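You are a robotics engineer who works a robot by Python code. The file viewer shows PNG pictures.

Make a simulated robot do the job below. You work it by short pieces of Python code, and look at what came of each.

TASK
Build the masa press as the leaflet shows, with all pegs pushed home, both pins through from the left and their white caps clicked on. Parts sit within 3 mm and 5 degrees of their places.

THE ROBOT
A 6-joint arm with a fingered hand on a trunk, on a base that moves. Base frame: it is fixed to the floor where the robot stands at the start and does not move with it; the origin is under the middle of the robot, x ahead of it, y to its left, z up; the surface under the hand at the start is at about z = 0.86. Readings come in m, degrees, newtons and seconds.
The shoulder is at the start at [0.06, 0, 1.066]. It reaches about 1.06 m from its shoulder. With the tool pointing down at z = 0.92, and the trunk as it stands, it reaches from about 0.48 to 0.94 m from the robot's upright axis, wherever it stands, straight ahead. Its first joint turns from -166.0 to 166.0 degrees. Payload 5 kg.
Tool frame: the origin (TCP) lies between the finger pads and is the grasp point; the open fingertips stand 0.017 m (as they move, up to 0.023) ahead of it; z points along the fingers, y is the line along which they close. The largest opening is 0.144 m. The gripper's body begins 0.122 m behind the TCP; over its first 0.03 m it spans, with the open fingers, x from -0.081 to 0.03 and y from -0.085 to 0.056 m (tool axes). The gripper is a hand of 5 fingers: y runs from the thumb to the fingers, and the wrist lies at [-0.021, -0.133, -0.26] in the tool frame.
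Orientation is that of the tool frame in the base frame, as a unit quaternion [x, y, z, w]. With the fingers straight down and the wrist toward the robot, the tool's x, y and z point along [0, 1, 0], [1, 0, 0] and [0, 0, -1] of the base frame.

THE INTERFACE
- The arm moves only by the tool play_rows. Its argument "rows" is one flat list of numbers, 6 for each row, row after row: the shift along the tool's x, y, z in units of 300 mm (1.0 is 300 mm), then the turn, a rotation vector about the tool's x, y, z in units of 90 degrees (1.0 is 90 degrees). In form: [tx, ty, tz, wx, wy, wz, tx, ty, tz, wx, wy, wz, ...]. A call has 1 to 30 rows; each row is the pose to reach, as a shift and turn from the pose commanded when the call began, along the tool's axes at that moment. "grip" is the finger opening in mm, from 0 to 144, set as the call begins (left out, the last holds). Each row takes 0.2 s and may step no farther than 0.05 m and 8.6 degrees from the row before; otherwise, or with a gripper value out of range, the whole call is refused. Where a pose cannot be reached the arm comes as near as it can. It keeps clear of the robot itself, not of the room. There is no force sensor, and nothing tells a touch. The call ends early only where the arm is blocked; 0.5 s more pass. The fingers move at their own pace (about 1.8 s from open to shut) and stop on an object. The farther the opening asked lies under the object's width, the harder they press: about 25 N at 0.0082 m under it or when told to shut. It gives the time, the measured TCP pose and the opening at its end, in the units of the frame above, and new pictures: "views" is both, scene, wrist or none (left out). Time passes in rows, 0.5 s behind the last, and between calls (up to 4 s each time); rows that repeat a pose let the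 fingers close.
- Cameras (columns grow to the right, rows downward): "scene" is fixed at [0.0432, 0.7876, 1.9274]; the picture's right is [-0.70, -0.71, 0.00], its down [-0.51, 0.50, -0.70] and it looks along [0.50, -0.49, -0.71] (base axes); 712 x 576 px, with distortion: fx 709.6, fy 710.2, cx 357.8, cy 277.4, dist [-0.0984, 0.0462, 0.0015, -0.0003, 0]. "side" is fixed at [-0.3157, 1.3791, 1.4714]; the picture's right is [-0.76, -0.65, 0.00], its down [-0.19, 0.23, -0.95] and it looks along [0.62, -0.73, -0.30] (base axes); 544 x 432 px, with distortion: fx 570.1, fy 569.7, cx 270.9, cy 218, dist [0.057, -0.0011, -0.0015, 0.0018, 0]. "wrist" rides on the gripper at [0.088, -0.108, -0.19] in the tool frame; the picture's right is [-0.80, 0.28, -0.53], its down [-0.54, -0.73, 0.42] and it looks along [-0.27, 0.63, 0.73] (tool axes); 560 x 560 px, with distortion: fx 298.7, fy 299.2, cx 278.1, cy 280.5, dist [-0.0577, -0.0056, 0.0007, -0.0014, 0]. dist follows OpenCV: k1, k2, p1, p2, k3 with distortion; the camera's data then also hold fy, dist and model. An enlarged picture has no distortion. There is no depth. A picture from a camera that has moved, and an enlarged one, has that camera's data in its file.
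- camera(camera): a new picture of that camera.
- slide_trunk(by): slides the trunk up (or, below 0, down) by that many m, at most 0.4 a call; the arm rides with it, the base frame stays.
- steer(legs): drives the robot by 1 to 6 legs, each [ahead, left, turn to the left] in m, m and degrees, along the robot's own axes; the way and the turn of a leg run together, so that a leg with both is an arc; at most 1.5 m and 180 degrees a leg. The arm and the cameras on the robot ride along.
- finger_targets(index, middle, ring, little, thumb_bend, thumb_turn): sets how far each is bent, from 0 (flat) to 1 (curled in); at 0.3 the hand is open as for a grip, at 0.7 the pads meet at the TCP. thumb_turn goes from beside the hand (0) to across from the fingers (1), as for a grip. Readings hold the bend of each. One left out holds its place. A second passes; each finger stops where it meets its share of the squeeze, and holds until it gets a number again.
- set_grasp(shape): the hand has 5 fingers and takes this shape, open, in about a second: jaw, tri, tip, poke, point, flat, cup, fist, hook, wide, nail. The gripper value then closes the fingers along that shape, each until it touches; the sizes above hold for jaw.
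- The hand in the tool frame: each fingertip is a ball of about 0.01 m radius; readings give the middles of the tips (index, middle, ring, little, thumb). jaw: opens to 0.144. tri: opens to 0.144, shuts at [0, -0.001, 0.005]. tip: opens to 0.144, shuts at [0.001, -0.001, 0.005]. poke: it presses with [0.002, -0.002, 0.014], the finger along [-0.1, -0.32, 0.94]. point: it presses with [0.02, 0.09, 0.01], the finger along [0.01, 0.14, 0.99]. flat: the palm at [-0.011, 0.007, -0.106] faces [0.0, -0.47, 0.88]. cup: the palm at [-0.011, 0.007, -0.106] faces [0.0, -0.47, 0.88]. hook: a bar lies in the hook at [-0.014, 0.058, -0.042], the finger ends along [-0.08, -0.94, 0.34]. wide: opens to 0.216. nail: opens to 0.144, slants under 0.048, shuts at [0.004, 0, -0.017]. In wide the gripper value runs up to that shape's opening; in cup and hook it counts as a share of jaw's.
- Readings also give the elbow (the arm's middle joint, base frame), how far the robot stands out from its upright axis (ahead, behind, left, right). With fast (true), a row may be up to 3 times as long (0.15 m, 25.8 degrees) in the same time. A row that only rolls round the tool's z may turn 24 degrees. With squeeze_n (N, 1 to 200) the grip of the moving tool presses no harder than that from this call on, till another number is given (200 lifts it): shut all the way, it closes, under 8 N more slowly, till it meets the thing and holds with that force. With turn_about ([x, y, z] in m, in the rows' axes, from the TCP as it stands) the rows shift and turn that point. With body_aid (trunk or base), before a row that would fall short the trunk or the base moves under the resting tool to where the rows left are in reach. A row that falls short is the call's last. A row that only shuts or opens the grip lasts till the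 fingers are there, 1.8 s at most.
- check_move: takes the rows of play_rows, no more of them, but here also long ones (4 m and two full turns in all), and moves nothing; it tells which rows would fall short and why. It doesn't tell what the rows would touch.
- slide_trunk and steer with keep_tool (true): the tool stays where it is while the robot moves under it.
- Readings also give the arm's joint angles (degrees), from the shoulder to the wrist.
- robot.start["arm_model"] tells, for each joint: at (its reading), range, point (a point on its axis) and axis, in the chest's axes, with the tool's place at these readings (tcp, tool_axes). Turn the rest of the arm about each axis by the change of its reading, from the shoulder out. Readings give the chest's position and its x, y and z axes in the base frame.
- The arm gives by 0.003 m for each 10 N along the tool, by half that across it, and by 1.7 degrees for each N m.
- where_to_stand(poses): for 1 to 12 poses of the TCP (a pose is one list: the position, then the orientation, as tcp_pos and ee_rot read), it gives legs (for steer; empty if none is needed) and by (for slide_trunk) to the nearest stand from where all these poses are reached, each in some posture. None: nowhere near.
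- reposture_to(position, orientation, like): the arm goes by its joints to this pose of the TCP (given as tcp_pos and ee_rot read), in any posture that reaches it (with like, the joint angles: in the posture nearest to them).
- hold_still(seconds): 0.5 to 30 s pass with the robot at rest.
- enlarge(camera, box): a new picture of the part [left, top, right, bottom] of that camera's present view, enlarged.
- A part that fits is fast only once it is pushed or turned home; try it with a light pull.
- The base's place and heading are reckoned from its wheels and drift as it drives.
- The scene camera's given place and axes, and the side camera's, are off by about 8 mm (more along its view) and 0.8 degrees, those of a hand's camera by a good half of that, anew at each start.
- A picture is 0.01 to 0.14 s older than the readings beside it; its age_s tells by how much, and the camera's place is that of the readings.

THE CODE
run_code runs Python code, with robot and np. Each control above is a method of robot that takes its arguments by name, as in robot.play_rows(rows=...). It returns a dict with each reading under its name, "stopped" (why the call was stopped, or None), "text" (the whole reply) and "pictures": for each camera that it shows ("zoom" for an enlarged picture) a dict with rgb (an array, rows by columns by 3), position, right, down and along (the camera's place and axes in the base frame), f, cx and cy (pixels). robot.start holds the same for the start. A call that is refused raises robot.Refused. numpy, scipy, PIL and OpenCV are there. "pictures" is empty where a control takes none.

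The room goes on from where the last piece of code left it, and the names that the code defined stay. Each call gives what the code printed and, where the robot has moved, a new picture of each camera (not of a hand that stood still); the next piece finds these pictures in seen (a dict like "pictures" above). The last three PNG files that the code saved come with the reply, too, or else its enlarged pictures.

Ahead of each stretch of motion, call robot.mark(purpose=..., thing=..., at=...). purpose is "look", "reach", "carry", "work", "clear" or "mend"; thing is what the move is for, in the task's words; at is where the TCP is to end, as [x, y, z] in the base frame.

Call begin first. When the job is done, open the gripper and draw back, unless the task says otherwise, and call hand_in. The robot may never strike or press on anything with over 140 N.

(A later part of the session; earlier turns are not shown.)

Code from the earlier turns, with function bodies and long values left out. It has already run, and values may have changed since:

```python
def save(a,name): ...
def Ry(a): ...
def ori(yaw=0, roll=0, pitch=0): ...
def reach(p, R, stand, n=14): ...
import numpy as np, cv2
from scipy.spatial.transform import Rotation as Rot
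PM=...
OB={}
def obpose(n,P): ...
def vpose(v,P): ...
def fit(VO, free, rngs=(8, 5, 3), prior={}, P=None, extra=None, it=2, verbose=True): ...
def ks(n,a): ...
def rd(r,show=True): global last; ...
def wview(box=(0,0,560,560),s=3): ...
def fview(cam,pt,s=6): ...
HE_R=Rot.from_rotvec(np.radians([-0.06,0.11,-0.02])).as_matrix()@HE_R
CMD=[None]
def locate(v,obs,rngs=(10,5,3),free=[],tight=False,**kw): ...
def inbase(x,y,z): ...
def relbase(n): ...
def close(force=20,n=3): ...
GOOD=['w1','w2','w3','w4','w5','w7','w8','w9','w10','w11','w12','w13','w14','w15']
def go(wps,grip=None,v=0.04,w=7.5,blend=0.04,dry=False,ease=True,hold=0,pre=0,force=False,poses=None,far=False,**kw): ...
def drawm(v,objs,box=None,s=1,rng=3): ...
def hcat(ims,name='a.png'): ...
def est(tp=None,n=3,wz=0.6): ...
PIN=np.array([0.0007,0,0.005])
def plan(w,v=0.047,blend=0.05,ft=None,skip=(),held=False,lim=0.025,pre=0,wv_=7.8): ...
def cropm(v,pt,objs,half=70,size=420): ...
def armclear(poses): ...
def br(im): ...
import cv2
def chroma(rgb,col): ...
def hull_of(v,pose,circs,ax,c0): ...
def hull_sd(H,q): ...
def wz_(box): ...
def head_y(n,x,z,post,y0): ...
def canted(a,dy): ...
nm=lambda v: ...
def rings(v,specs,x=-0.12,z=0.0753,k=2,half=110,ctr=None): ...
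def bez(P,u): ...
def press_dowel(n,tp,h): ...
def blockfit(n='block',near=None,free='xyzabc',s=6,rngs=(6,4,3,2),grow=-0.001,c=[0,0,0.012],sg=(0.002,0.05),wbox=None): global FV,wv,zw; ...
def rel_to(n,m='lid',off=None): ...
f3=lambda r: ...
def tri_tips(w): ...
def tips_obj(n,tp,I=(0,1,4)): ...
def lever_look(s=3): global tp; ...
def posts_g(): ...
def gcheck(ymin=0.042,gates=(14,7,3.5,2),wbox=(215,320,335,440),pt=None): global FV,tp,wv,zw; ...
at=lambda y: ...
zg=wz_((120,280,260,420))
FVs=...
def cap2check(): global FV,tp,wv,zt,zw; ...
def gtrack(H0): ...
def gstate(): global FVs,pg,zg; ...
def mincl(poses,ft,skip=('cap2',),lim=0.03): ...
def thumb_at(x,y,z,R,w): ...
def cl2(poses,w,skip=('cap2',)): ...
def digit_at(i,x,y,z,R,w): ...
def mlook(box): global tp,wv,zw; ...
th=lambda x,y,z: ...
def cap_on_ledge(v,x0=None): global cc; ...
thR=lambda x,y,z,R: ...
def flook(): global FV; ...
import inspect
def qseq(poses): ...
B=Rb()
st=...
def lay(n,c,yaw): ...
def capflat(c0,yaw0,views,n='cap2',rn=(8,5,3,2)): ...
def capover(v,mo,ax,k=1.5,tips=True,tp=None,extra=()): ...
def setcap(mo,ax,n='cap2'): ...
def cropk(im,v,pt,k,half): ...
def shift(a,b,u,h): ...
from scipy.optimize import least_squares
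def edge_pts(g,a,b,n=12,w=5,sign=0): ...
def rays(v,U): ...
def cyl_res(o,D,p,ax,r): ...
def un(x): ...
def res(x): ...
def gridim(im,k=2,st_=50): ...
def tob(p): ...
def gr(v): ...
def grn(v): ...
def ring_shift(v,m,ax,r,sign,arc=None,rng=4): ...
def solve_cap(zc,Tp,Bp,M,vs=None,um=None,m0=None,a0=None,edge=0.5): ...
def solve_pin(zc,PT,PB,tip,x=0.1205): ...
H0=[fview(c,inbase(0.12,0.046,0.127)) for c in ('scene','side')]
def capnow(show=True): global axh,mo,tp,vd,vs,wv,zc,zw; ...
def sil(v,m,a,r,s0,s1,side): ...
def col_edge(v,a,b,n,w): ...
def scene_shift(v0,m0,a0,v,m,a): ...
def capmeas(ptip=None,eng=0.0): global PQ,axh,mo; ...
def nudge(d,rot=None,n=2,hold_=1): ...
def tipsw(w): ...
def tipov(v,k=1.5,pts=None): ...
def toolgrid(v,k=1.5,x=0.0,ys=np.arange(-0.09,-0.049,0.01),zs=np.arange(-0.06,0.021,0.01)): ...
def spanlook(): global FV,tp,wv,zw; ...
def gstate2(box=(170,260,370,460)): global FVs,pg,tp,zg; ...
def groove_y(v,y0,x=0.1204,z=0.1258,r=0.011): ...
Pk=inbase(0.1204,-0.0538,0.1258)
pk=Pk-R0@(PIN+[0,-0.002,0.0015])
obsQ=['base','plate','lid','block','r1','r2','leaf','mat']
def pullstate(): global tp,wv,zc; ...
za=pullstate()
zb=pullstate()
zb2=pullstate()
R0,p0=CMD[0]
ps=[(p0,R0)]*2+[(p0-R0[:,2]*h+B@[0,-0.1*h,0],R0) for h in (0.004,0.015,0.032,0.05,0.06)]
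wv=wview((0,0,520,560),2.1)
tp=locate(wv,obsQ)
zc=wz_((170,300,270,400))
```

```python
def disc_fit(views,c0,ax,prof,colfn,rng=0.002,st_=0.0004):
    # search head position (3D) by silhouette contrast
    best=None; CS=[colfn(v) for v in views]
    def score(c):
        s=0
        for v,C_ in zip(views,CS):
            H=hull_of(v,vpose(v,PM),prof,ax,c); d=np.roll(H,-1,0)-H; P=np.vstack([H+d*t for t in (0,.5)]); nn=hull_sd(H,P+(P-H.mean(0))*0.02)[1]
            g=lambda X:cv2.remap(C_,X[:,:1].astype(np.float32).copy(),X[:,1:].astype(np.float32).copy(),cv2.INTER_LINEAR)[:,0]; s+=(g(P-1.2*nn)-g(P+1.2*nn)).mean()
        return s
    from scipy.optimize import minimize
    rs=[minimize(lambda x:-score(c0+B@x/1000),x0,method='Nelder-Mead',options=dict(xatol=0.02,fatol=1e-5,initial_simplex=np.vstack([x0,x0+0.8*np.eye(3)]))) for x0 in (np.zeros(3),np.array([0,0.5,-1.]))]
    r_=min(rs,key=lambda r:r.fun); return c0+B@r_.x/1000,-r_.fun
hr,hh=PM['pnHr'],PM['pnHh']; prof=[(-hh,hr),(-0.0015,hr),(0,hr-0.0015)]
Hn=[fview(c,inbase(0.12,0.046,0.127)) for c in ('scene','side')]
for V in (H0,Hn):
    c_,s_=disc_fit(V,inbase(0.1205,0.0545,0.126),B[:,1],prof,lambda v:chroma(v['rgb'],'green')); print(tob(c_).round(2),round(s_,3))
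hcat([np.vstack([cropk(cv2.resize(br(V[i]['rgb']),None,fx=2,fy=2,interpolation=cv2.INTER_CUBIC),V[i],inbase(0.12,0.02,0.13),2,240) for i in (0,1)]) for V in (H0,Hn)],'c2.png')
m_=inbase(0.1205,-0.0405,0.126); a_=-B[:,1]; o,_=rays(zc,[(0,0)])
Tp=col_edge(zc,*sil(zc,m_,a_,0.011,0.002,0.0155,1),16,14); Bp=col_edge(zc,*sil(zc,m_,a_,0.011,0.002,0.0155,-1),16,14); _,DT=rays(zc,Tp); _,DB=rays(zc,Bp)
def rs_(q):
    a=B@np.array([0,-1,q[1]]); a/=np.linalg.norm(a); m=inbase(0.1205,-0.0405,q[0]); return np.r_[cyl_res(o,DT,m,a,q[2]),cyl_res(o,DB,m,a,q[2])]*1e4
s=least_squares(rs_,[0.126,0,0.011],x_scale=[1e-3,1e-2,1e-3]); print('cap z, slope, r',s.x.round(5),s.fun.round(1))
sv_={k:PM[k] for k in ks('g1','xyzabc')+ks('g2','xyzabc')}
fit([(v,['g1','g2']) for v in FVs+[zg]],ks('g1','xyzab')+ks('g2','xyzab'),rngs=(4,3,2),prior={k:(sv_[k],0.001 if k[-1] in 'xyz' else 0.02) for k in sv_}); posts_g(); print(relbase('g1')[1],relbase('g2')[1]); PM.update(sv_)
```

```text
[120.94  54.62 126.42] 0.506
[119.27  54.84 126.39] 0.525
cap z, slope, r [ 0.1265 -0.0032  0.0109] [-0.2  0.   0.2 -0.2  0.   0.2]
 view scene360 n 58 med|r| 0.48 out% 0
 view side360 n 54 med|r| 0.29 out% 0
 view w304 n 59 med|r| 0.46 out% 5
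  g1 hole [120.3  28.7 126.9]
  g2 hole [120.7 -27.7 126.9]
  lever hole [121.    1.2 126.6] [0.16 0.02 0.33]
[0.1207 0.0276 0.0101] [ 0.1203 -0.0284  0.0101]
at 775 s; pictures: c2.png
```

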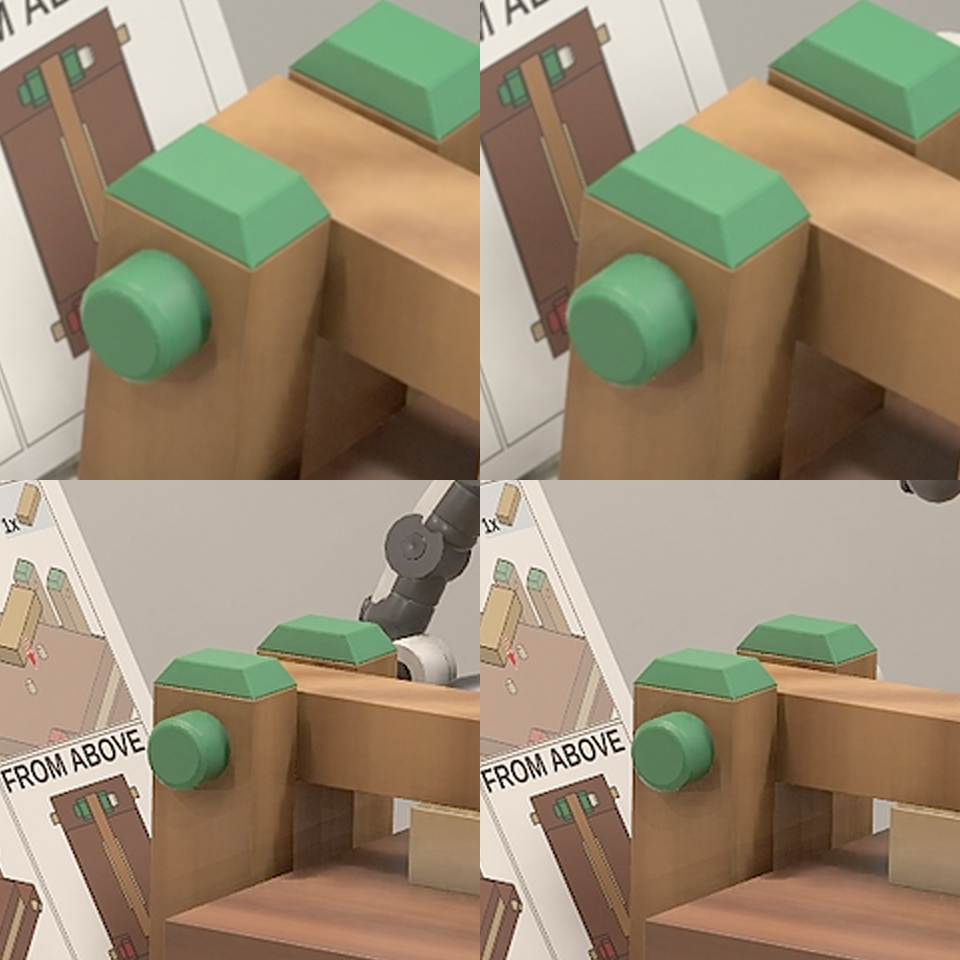

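```python
print({n:(relbase(n)[1]*1000).round(1).tolist() for n in OB if n not in('table','leaf','mat','base')}); print({k:round(PM[k]*1000,1) for k in PM if k.startswith(('pg','ba','bs')) and '.' not in k})
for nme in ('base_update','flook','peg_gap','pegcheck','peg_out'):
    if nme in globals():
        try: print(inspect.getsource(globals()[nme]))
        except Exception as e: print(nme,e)
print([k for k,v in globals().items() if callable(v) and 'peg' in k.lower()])
ims=[]
for n in ('peg1','peg2','peg3','peg4'):
    t=relbase(n)[1]
    if t[1]>0:
        for c in ('scene','side'):
            v=fview(c,obpose(n,PM)[1]); v.update(rd=last); v['mask']=np.zeros(v['rgb'].shape[:2],np.uint8); ims.append(br(cropm(v,obpose(n,PM)[1],[n,'base'],half=55,size=440)))
hcat(ims,'c1.png'); zp=wz_((225,435,295,505)); zp.update(col=False); zp['mask'][:]=0; hcat([br(drawm(zp,['peg1','peg2','peg3','peg4','base'])),br(zp['rgb'])],'c2.png')
```

```text
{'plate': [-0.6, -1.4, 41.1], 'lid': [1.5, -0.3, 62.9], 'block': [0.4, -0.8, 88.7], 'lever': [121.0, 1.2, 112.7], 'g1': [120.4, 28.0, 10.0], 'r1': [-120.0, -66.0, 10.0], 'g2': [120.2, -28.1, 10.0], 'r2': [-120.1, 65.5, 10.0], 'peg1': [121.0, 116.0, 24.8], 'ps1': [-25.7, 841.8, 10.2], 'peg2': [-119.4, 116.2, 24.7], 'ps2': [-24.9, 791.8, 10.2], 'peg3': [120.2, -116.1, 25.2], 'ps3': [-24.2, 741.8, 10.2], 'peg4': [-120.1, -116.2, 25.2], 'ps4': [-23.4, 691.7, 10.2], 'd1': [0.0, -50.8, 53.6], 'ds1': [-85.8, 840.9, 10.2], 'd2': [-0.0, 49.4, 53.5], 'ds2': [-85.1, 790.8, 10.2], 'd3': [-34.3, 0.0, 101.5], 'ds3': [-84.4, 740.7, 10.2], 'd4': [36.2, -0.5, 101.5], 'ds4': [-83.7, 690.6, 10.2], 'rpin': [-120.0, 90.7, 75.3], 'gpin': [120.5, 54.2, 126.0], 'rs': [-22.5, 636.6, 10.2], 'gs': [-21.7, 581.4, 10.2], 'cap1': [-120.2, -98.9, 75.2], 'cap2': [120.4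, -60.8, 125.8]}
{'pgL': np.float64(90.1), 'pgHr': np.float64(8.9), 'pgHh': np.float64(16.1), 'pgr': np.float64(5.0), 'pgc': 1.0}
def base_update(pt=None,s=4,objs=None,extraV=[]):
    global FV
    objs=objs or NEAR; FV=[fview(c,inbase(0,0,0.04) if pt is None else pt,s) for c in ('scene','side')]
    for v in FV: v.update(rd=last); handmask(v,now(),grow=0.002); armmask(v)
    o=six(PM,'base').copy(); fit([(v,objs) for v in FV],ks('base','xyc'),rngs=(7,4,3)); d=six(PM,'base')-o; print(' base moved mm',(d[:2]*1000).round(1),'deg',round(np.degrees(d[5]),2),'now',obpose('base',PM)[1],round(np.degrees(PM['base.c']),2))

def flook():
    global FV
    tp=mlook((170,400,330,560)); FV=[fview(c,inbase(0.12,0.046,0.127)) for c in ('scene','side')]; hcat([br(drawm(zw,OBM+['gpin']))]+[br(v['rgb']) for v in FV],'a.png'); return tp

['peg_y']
at 775 s; pictures: c1.png, c2.png
```

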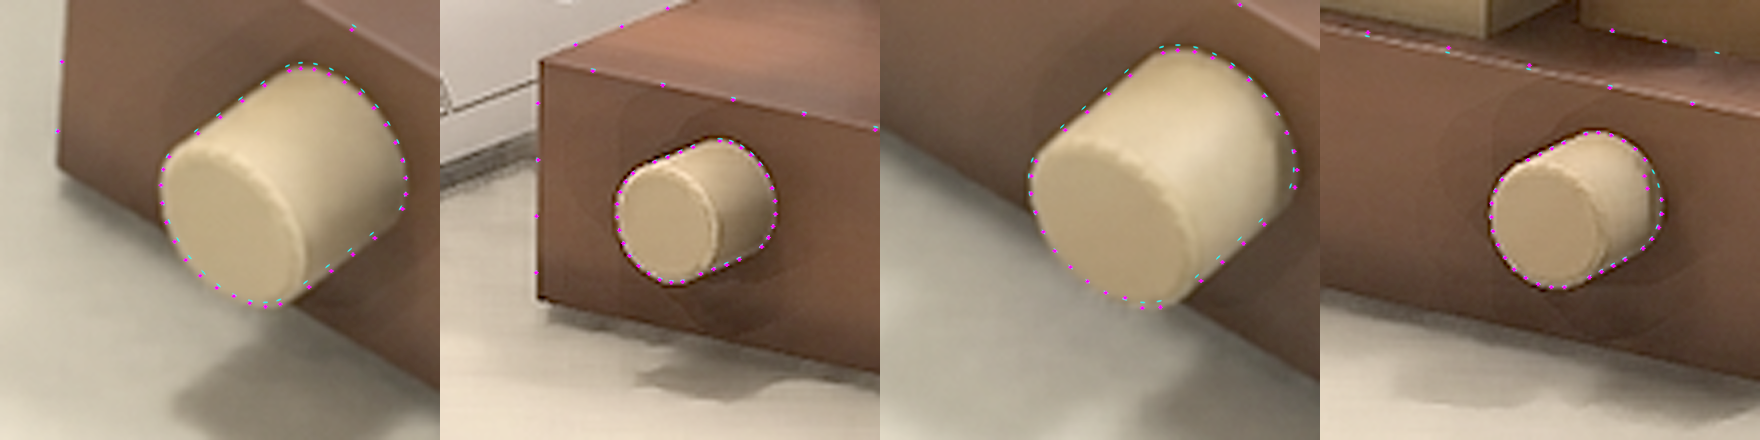

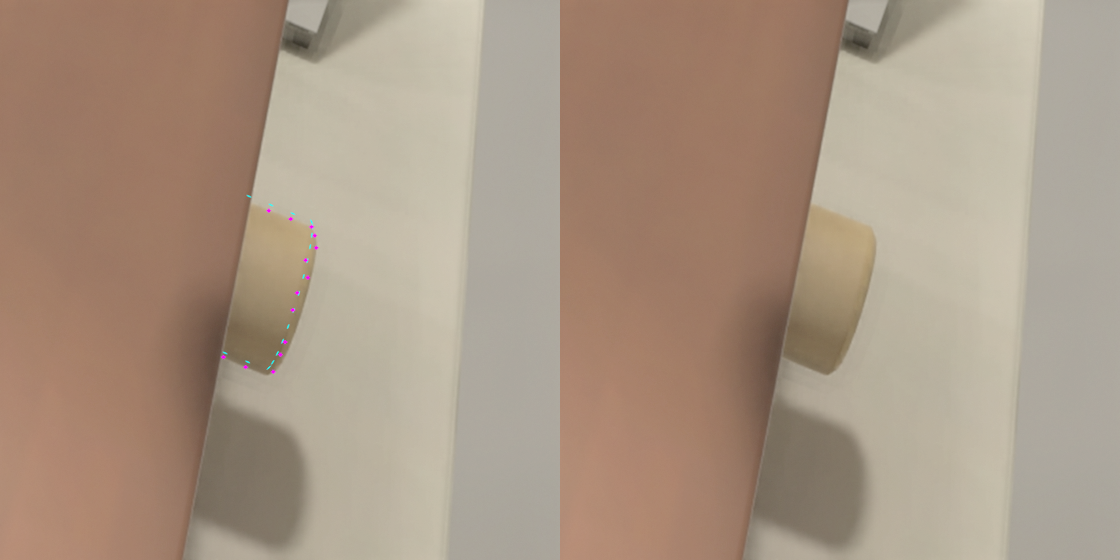

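```python
CMD[0]=est(tp); R0,p0=CMD[0]
def wproj(p,R,X):
    c=p+R@np.array([0.088,-0.108,-0.19]); Y=(np.array(X)-c)@(R@HE_R); return (Y[:,:2]/Y[:,2:]*298.7+[278,280]).round(0).tolist(),tob(c).round(0)
T_=[inbase(-0.12,-0.116,0.025),inbase(-0.12,-0.09,0.075),inbase(0.12,-0.116,0.025),inbase(0,0,0.1)]
for pin_,R in [((-0.10,-0.19,0.25),B@ori(0,10)),((-0.10,-0.20,0.25),B@ori(15,15)),((-0.09,-0.20,0.25),B@Ry(-10)@ori(10,15)),((-0.12,-0.20,0.26),B@Ry(-15)@ori(0,15))]:
    p=inbase(*pin_)-R@PIN; print(pin_,wproj(p,R,T_),f3(reach(p,R,st)),p)
```

```text
est-vis mm [ 0.2 -0.2 -0.3] deg [0.04 0.03 0.06]
(-0.1, -0.19, 0.25) ([[151.0, 394.0], [133.0, 375.0], [225.0, 265.0], [122.0, 255.0]], array([-208., -138.,  457.])) ([51, 9, 73, 4, 100, -80], 0.0, 0.096) [ 0.6348 -0.4852  1.1095]
(-0.1, -0.2, 0.25) ([[165.0, 382.0], [150.0, 357.0], [262.0, 277.0], [167.0, 250.0]], array([-213., -195.,  461.])) ([52, 21, 57, -2, 122, -100], 0.0, 0.074) [ 0.6357 -0.4955  1.1094]
(-0.09, -0.2, 0.25) ([[135.0, 420.0], [119.0, 391.0], [232.0, 302.0], [134.0, 275.0]], array([-237., -185.,  438.])) ([56, 14, 70, 14, 107, -97], 0.0, 0.095) [ 0.6447 -0.4952  1.1093]
(-0.12, -0.2, 0.26) ([[140.0, 431.0], [123.0, 404.0], [213.0, 307.0], [116.0, 292.0]], array([-279., -166.,  436.])) ([61, 5, 83, 23, 99, -94], 0.0, 0.11) [ 0.614  -0.4964  1.1192]
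at 775 s; pictures: none, as the robot has not moved
```

```python
R=B@Ry(-5)@ori(0,10); p=inbase(-0.10,-0.18,0.255)-R@PIN
w=[(p0-R0[:,2]*0.04+[0,0,0.01],R0),(p,R)]
ps=plan(w,ft=tipsw(0.12),v=0.045); print(armclear(ps))
robot.mark(purpose='clear',thing='draw back from the masa press',at=[float(x) for x in p])
r=go(None,poses=ps,grip=120,squeeze_n=200)
obsF=['base','plate','lid','block','lever','g1','g2','r1','r2','leaf','mat']
wv=wview((0,0,520,560),2.1); tp=locate(wv,obsF); GOOD.append(wv['id']); save(br(drawm(wv,obsF+['cap1','cap2','rpin','gpin','peg1','peg2','peg3','peg4'])),'c1.png')
```

```text
n 8 maxstep 35.0 6.9 | rows 8 end q [ 52.   4.  78.  10.  96. -82.] maxerr 0.0mm minsv 0.103 maxdq 11 elbow max 106 min 78
  []
{}
rows 8 end q [ 52.   4.  78.  10.  96. -82.] maxerr 0.0mm minsv 0.103 maxdq 11 elbow max 106 min 78
t 777.4 tcp [0.5842, -0.4966, 1.1176] [0.707, 0.7, 0.094, -0.033] w 0.1192 q [52.1, 4.5, 0.0, 77.9, 10.4, 96.2, -81.6] chest [0.1058, -0.1692, 0.916]  
 meas-aim mm [ 2.3  1.7 -1. ] deg [ 0.36  0.15 -0.03] | meas-chain [ 0.9  2.4 -0.8] [ 0.25  0.17 -0.2 ]
w305 he_t [ 0.087  -0.1086 -0.1901] he_R diff [ 0.0717  0.0833 -0.0531]
 view w305 n 445 med|r| 0.35 out% 2
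 vis-read mm [-2.7 -0.4  0.7] deg [-0.04  0.02 -0.09] sd [np.float64(0.09), np.float64(0.08), np.float64(0.16)]
at 777 s; pictures: scene, wrist, side, c1.png
```

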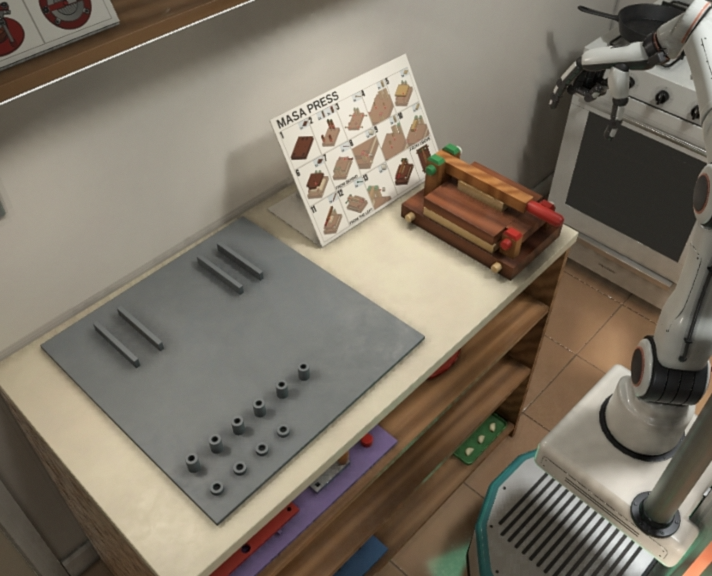

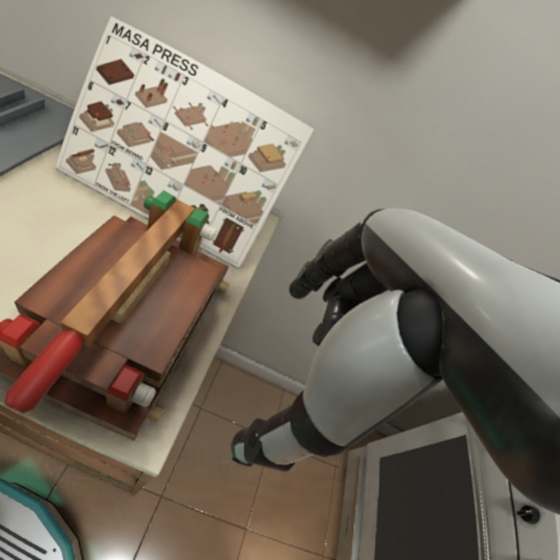

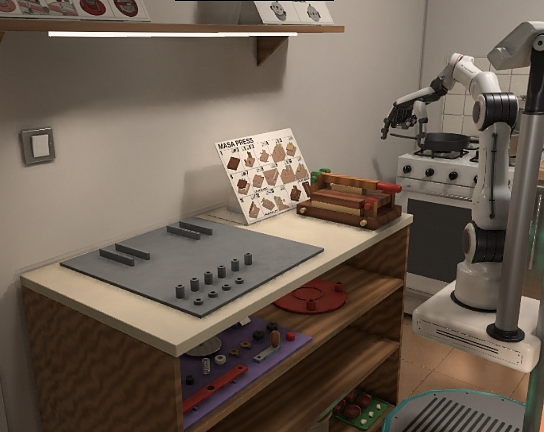

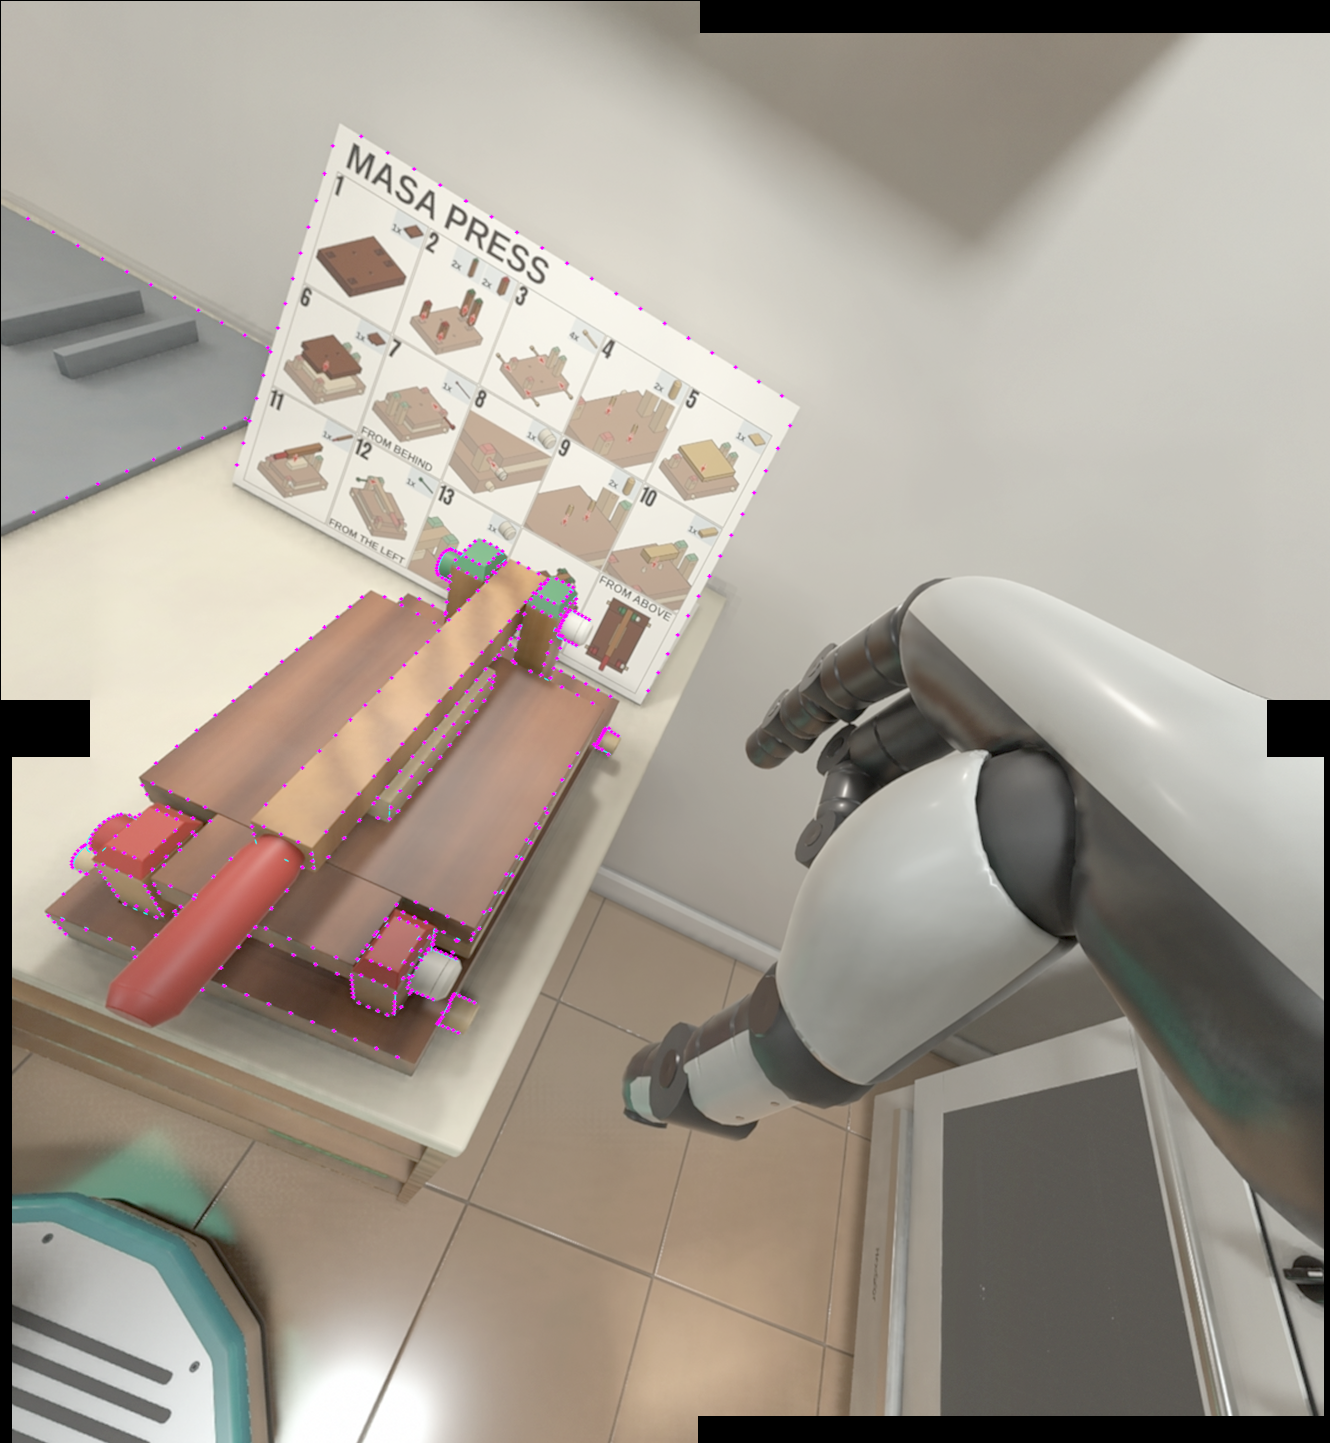

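```python
za=wz_((105,365,180,440)); zb=wz_((190,200,265,300)); zall=wz_((0,190,260,450))
for z in (za,zb,zall): z.update(col=False)
FV=[fview(c,inbase(0,0,0.08),3.0) for c in ('scene','side')]
for v in FV: v.update(rd=last); v['mask']=np.zeros(v['rgb'].shape[:2],np.uint8)
parts=['base','plate','lid','block','lever','g1','g2','r1','r2']
F=ks('plate','xyzc')+ks('lid','xyzabc')+ks('block','xyzc')+ks('lever','xyzbc')+ks('r1','xyzab')+ks('r2','xyzab')+ks('g1','xyzab')+ks('g2','xyzab')
fit([(v,parts) for v in FV+[zall,za,zb]],F+ks(wv['id'],'xyzabc'),rngs=(4,3,2),prior={**{k:(PM[k],0.001 if k[-1] in 'xyz' else 0.02) for k in F},**{k:(PM[k],0.0005 if k[-1] in 'xyz' else 0.002) for k in ks(wv['id'],'xyzabc')}})
for n in parts[1:]:
    R_,t_=relbase(n); print(n,(t_*1000).round(1),np.degrees(Rot.from_matrix(R_).as_rotvec()).round(1))
posts_g()
c_,s_=disc_fit([fview(c,inbase(-0.12,0.085,0.075)) for c in ('scene','side')],inbase(-0.12,0.091,0.0753),B[:,1],prof,lambda v:chroma(v['rgb'],'red')); print('red head',tob(c_).round(1))
hcat([rings(za,[(-0.1162,0.0089),(-0.1001,0.0089)],x=-0.12,z=0.025,k=2,half=130),rings(za,[(-0.0989,0.008),(-0.0793,0.011)],x=-0.12,z=0.0752,k=2,half=130),rings(zb,[(-0.1162,0.0089),(-0.1001,0.0089)],x=0.12,z=0.025,k=3,half=85)],'c1.png')
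hcat([br(za['rgb']),br(zb['rgb']),br(zall['rgb'])],'c2.png'); hcat([br(v['rgb']) for v in FV],'c3.png')
```

```text
view scene361 n 396 med|r| 0.32 out% 1
 view side361 n 391 med|r| 0.32 out% 1
 view w305 n 199 med|r| 0.39 out% 7
plate [-0.5 -0.8 41.6] [0.  0.  0.5]
lid [ 1.5 -0.1 63.2] [-0.1  0.  -0.1]
block [ 0.8 -0.8 88.6] [-0.3 -0.   0.9]
lever [120.9   1.2 112.7] [0.2 0.1 0.3]
g1 [120.5  28.2  10.3] [-0.2 -0.1 -0. ]
g2 [120.8 -27.9  10. ] [-0.1  0.   0. ]
r1 [-119.7  -64.6   10.2] [ 0.2 -0.3  0.9]
r2 [-119.7   65.    10.2] [ 0.3 -0.1  0.4]
  g1 hole [120.2  28.6 127.1]
  g2 hole [120.8 -27.7 126.8]
  lever hole [120.9   1.1 126.7] [0.16 0.07 0.28]
red head [-119.1   90.9   75.3]
at 777 s; pictures: c1.png, c2.png, c3.png
```

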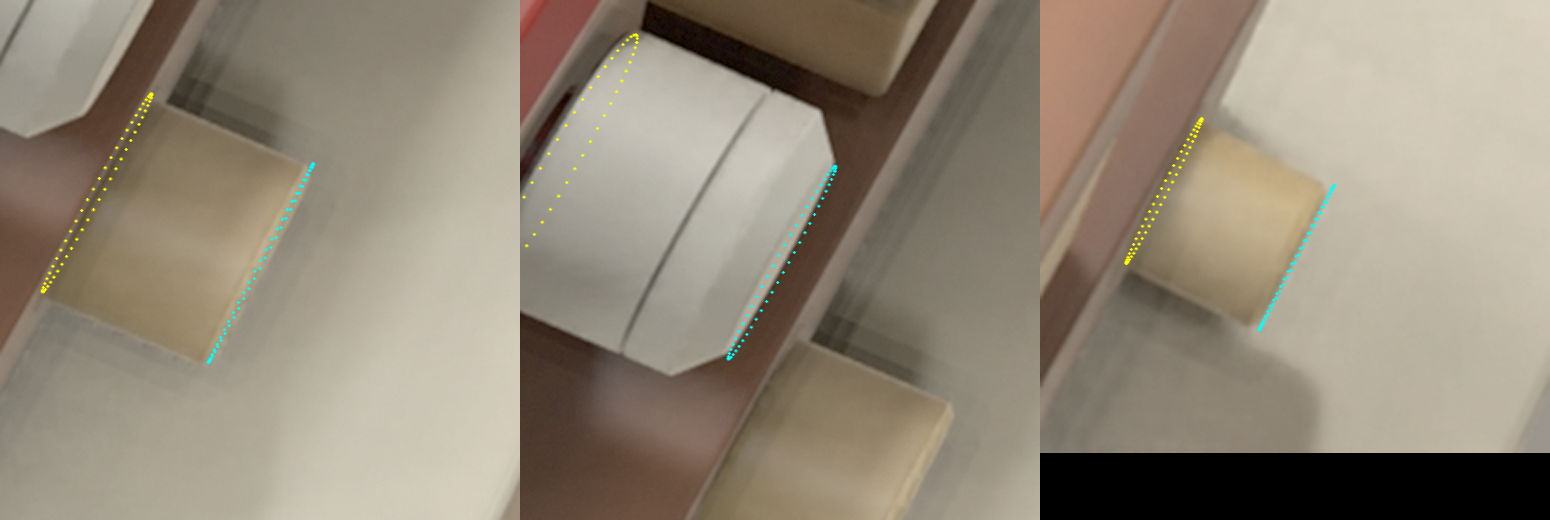

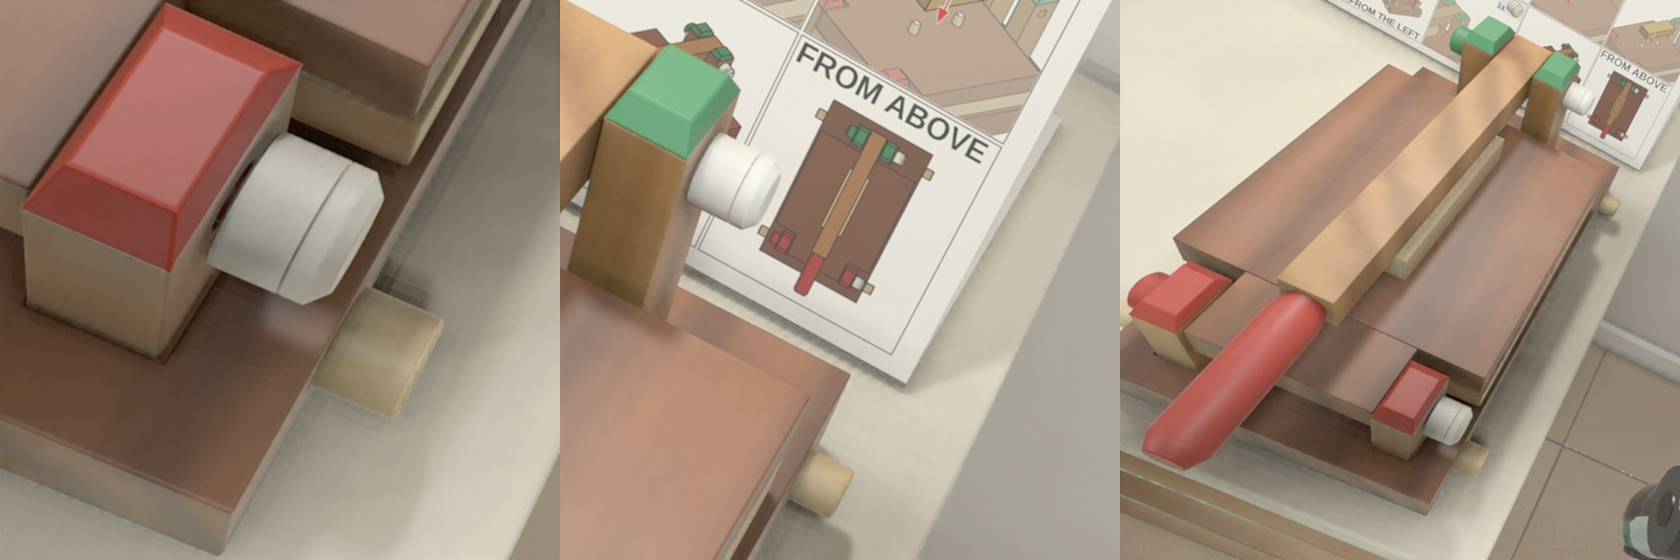

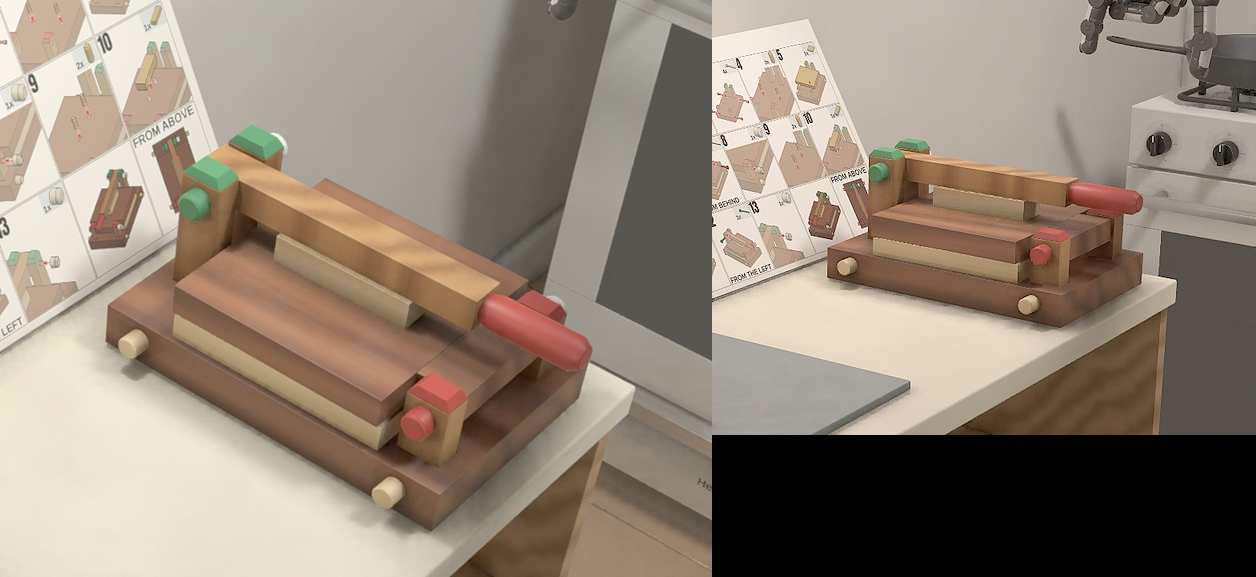

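Request:
hand_in()

```text
Handed in.
```

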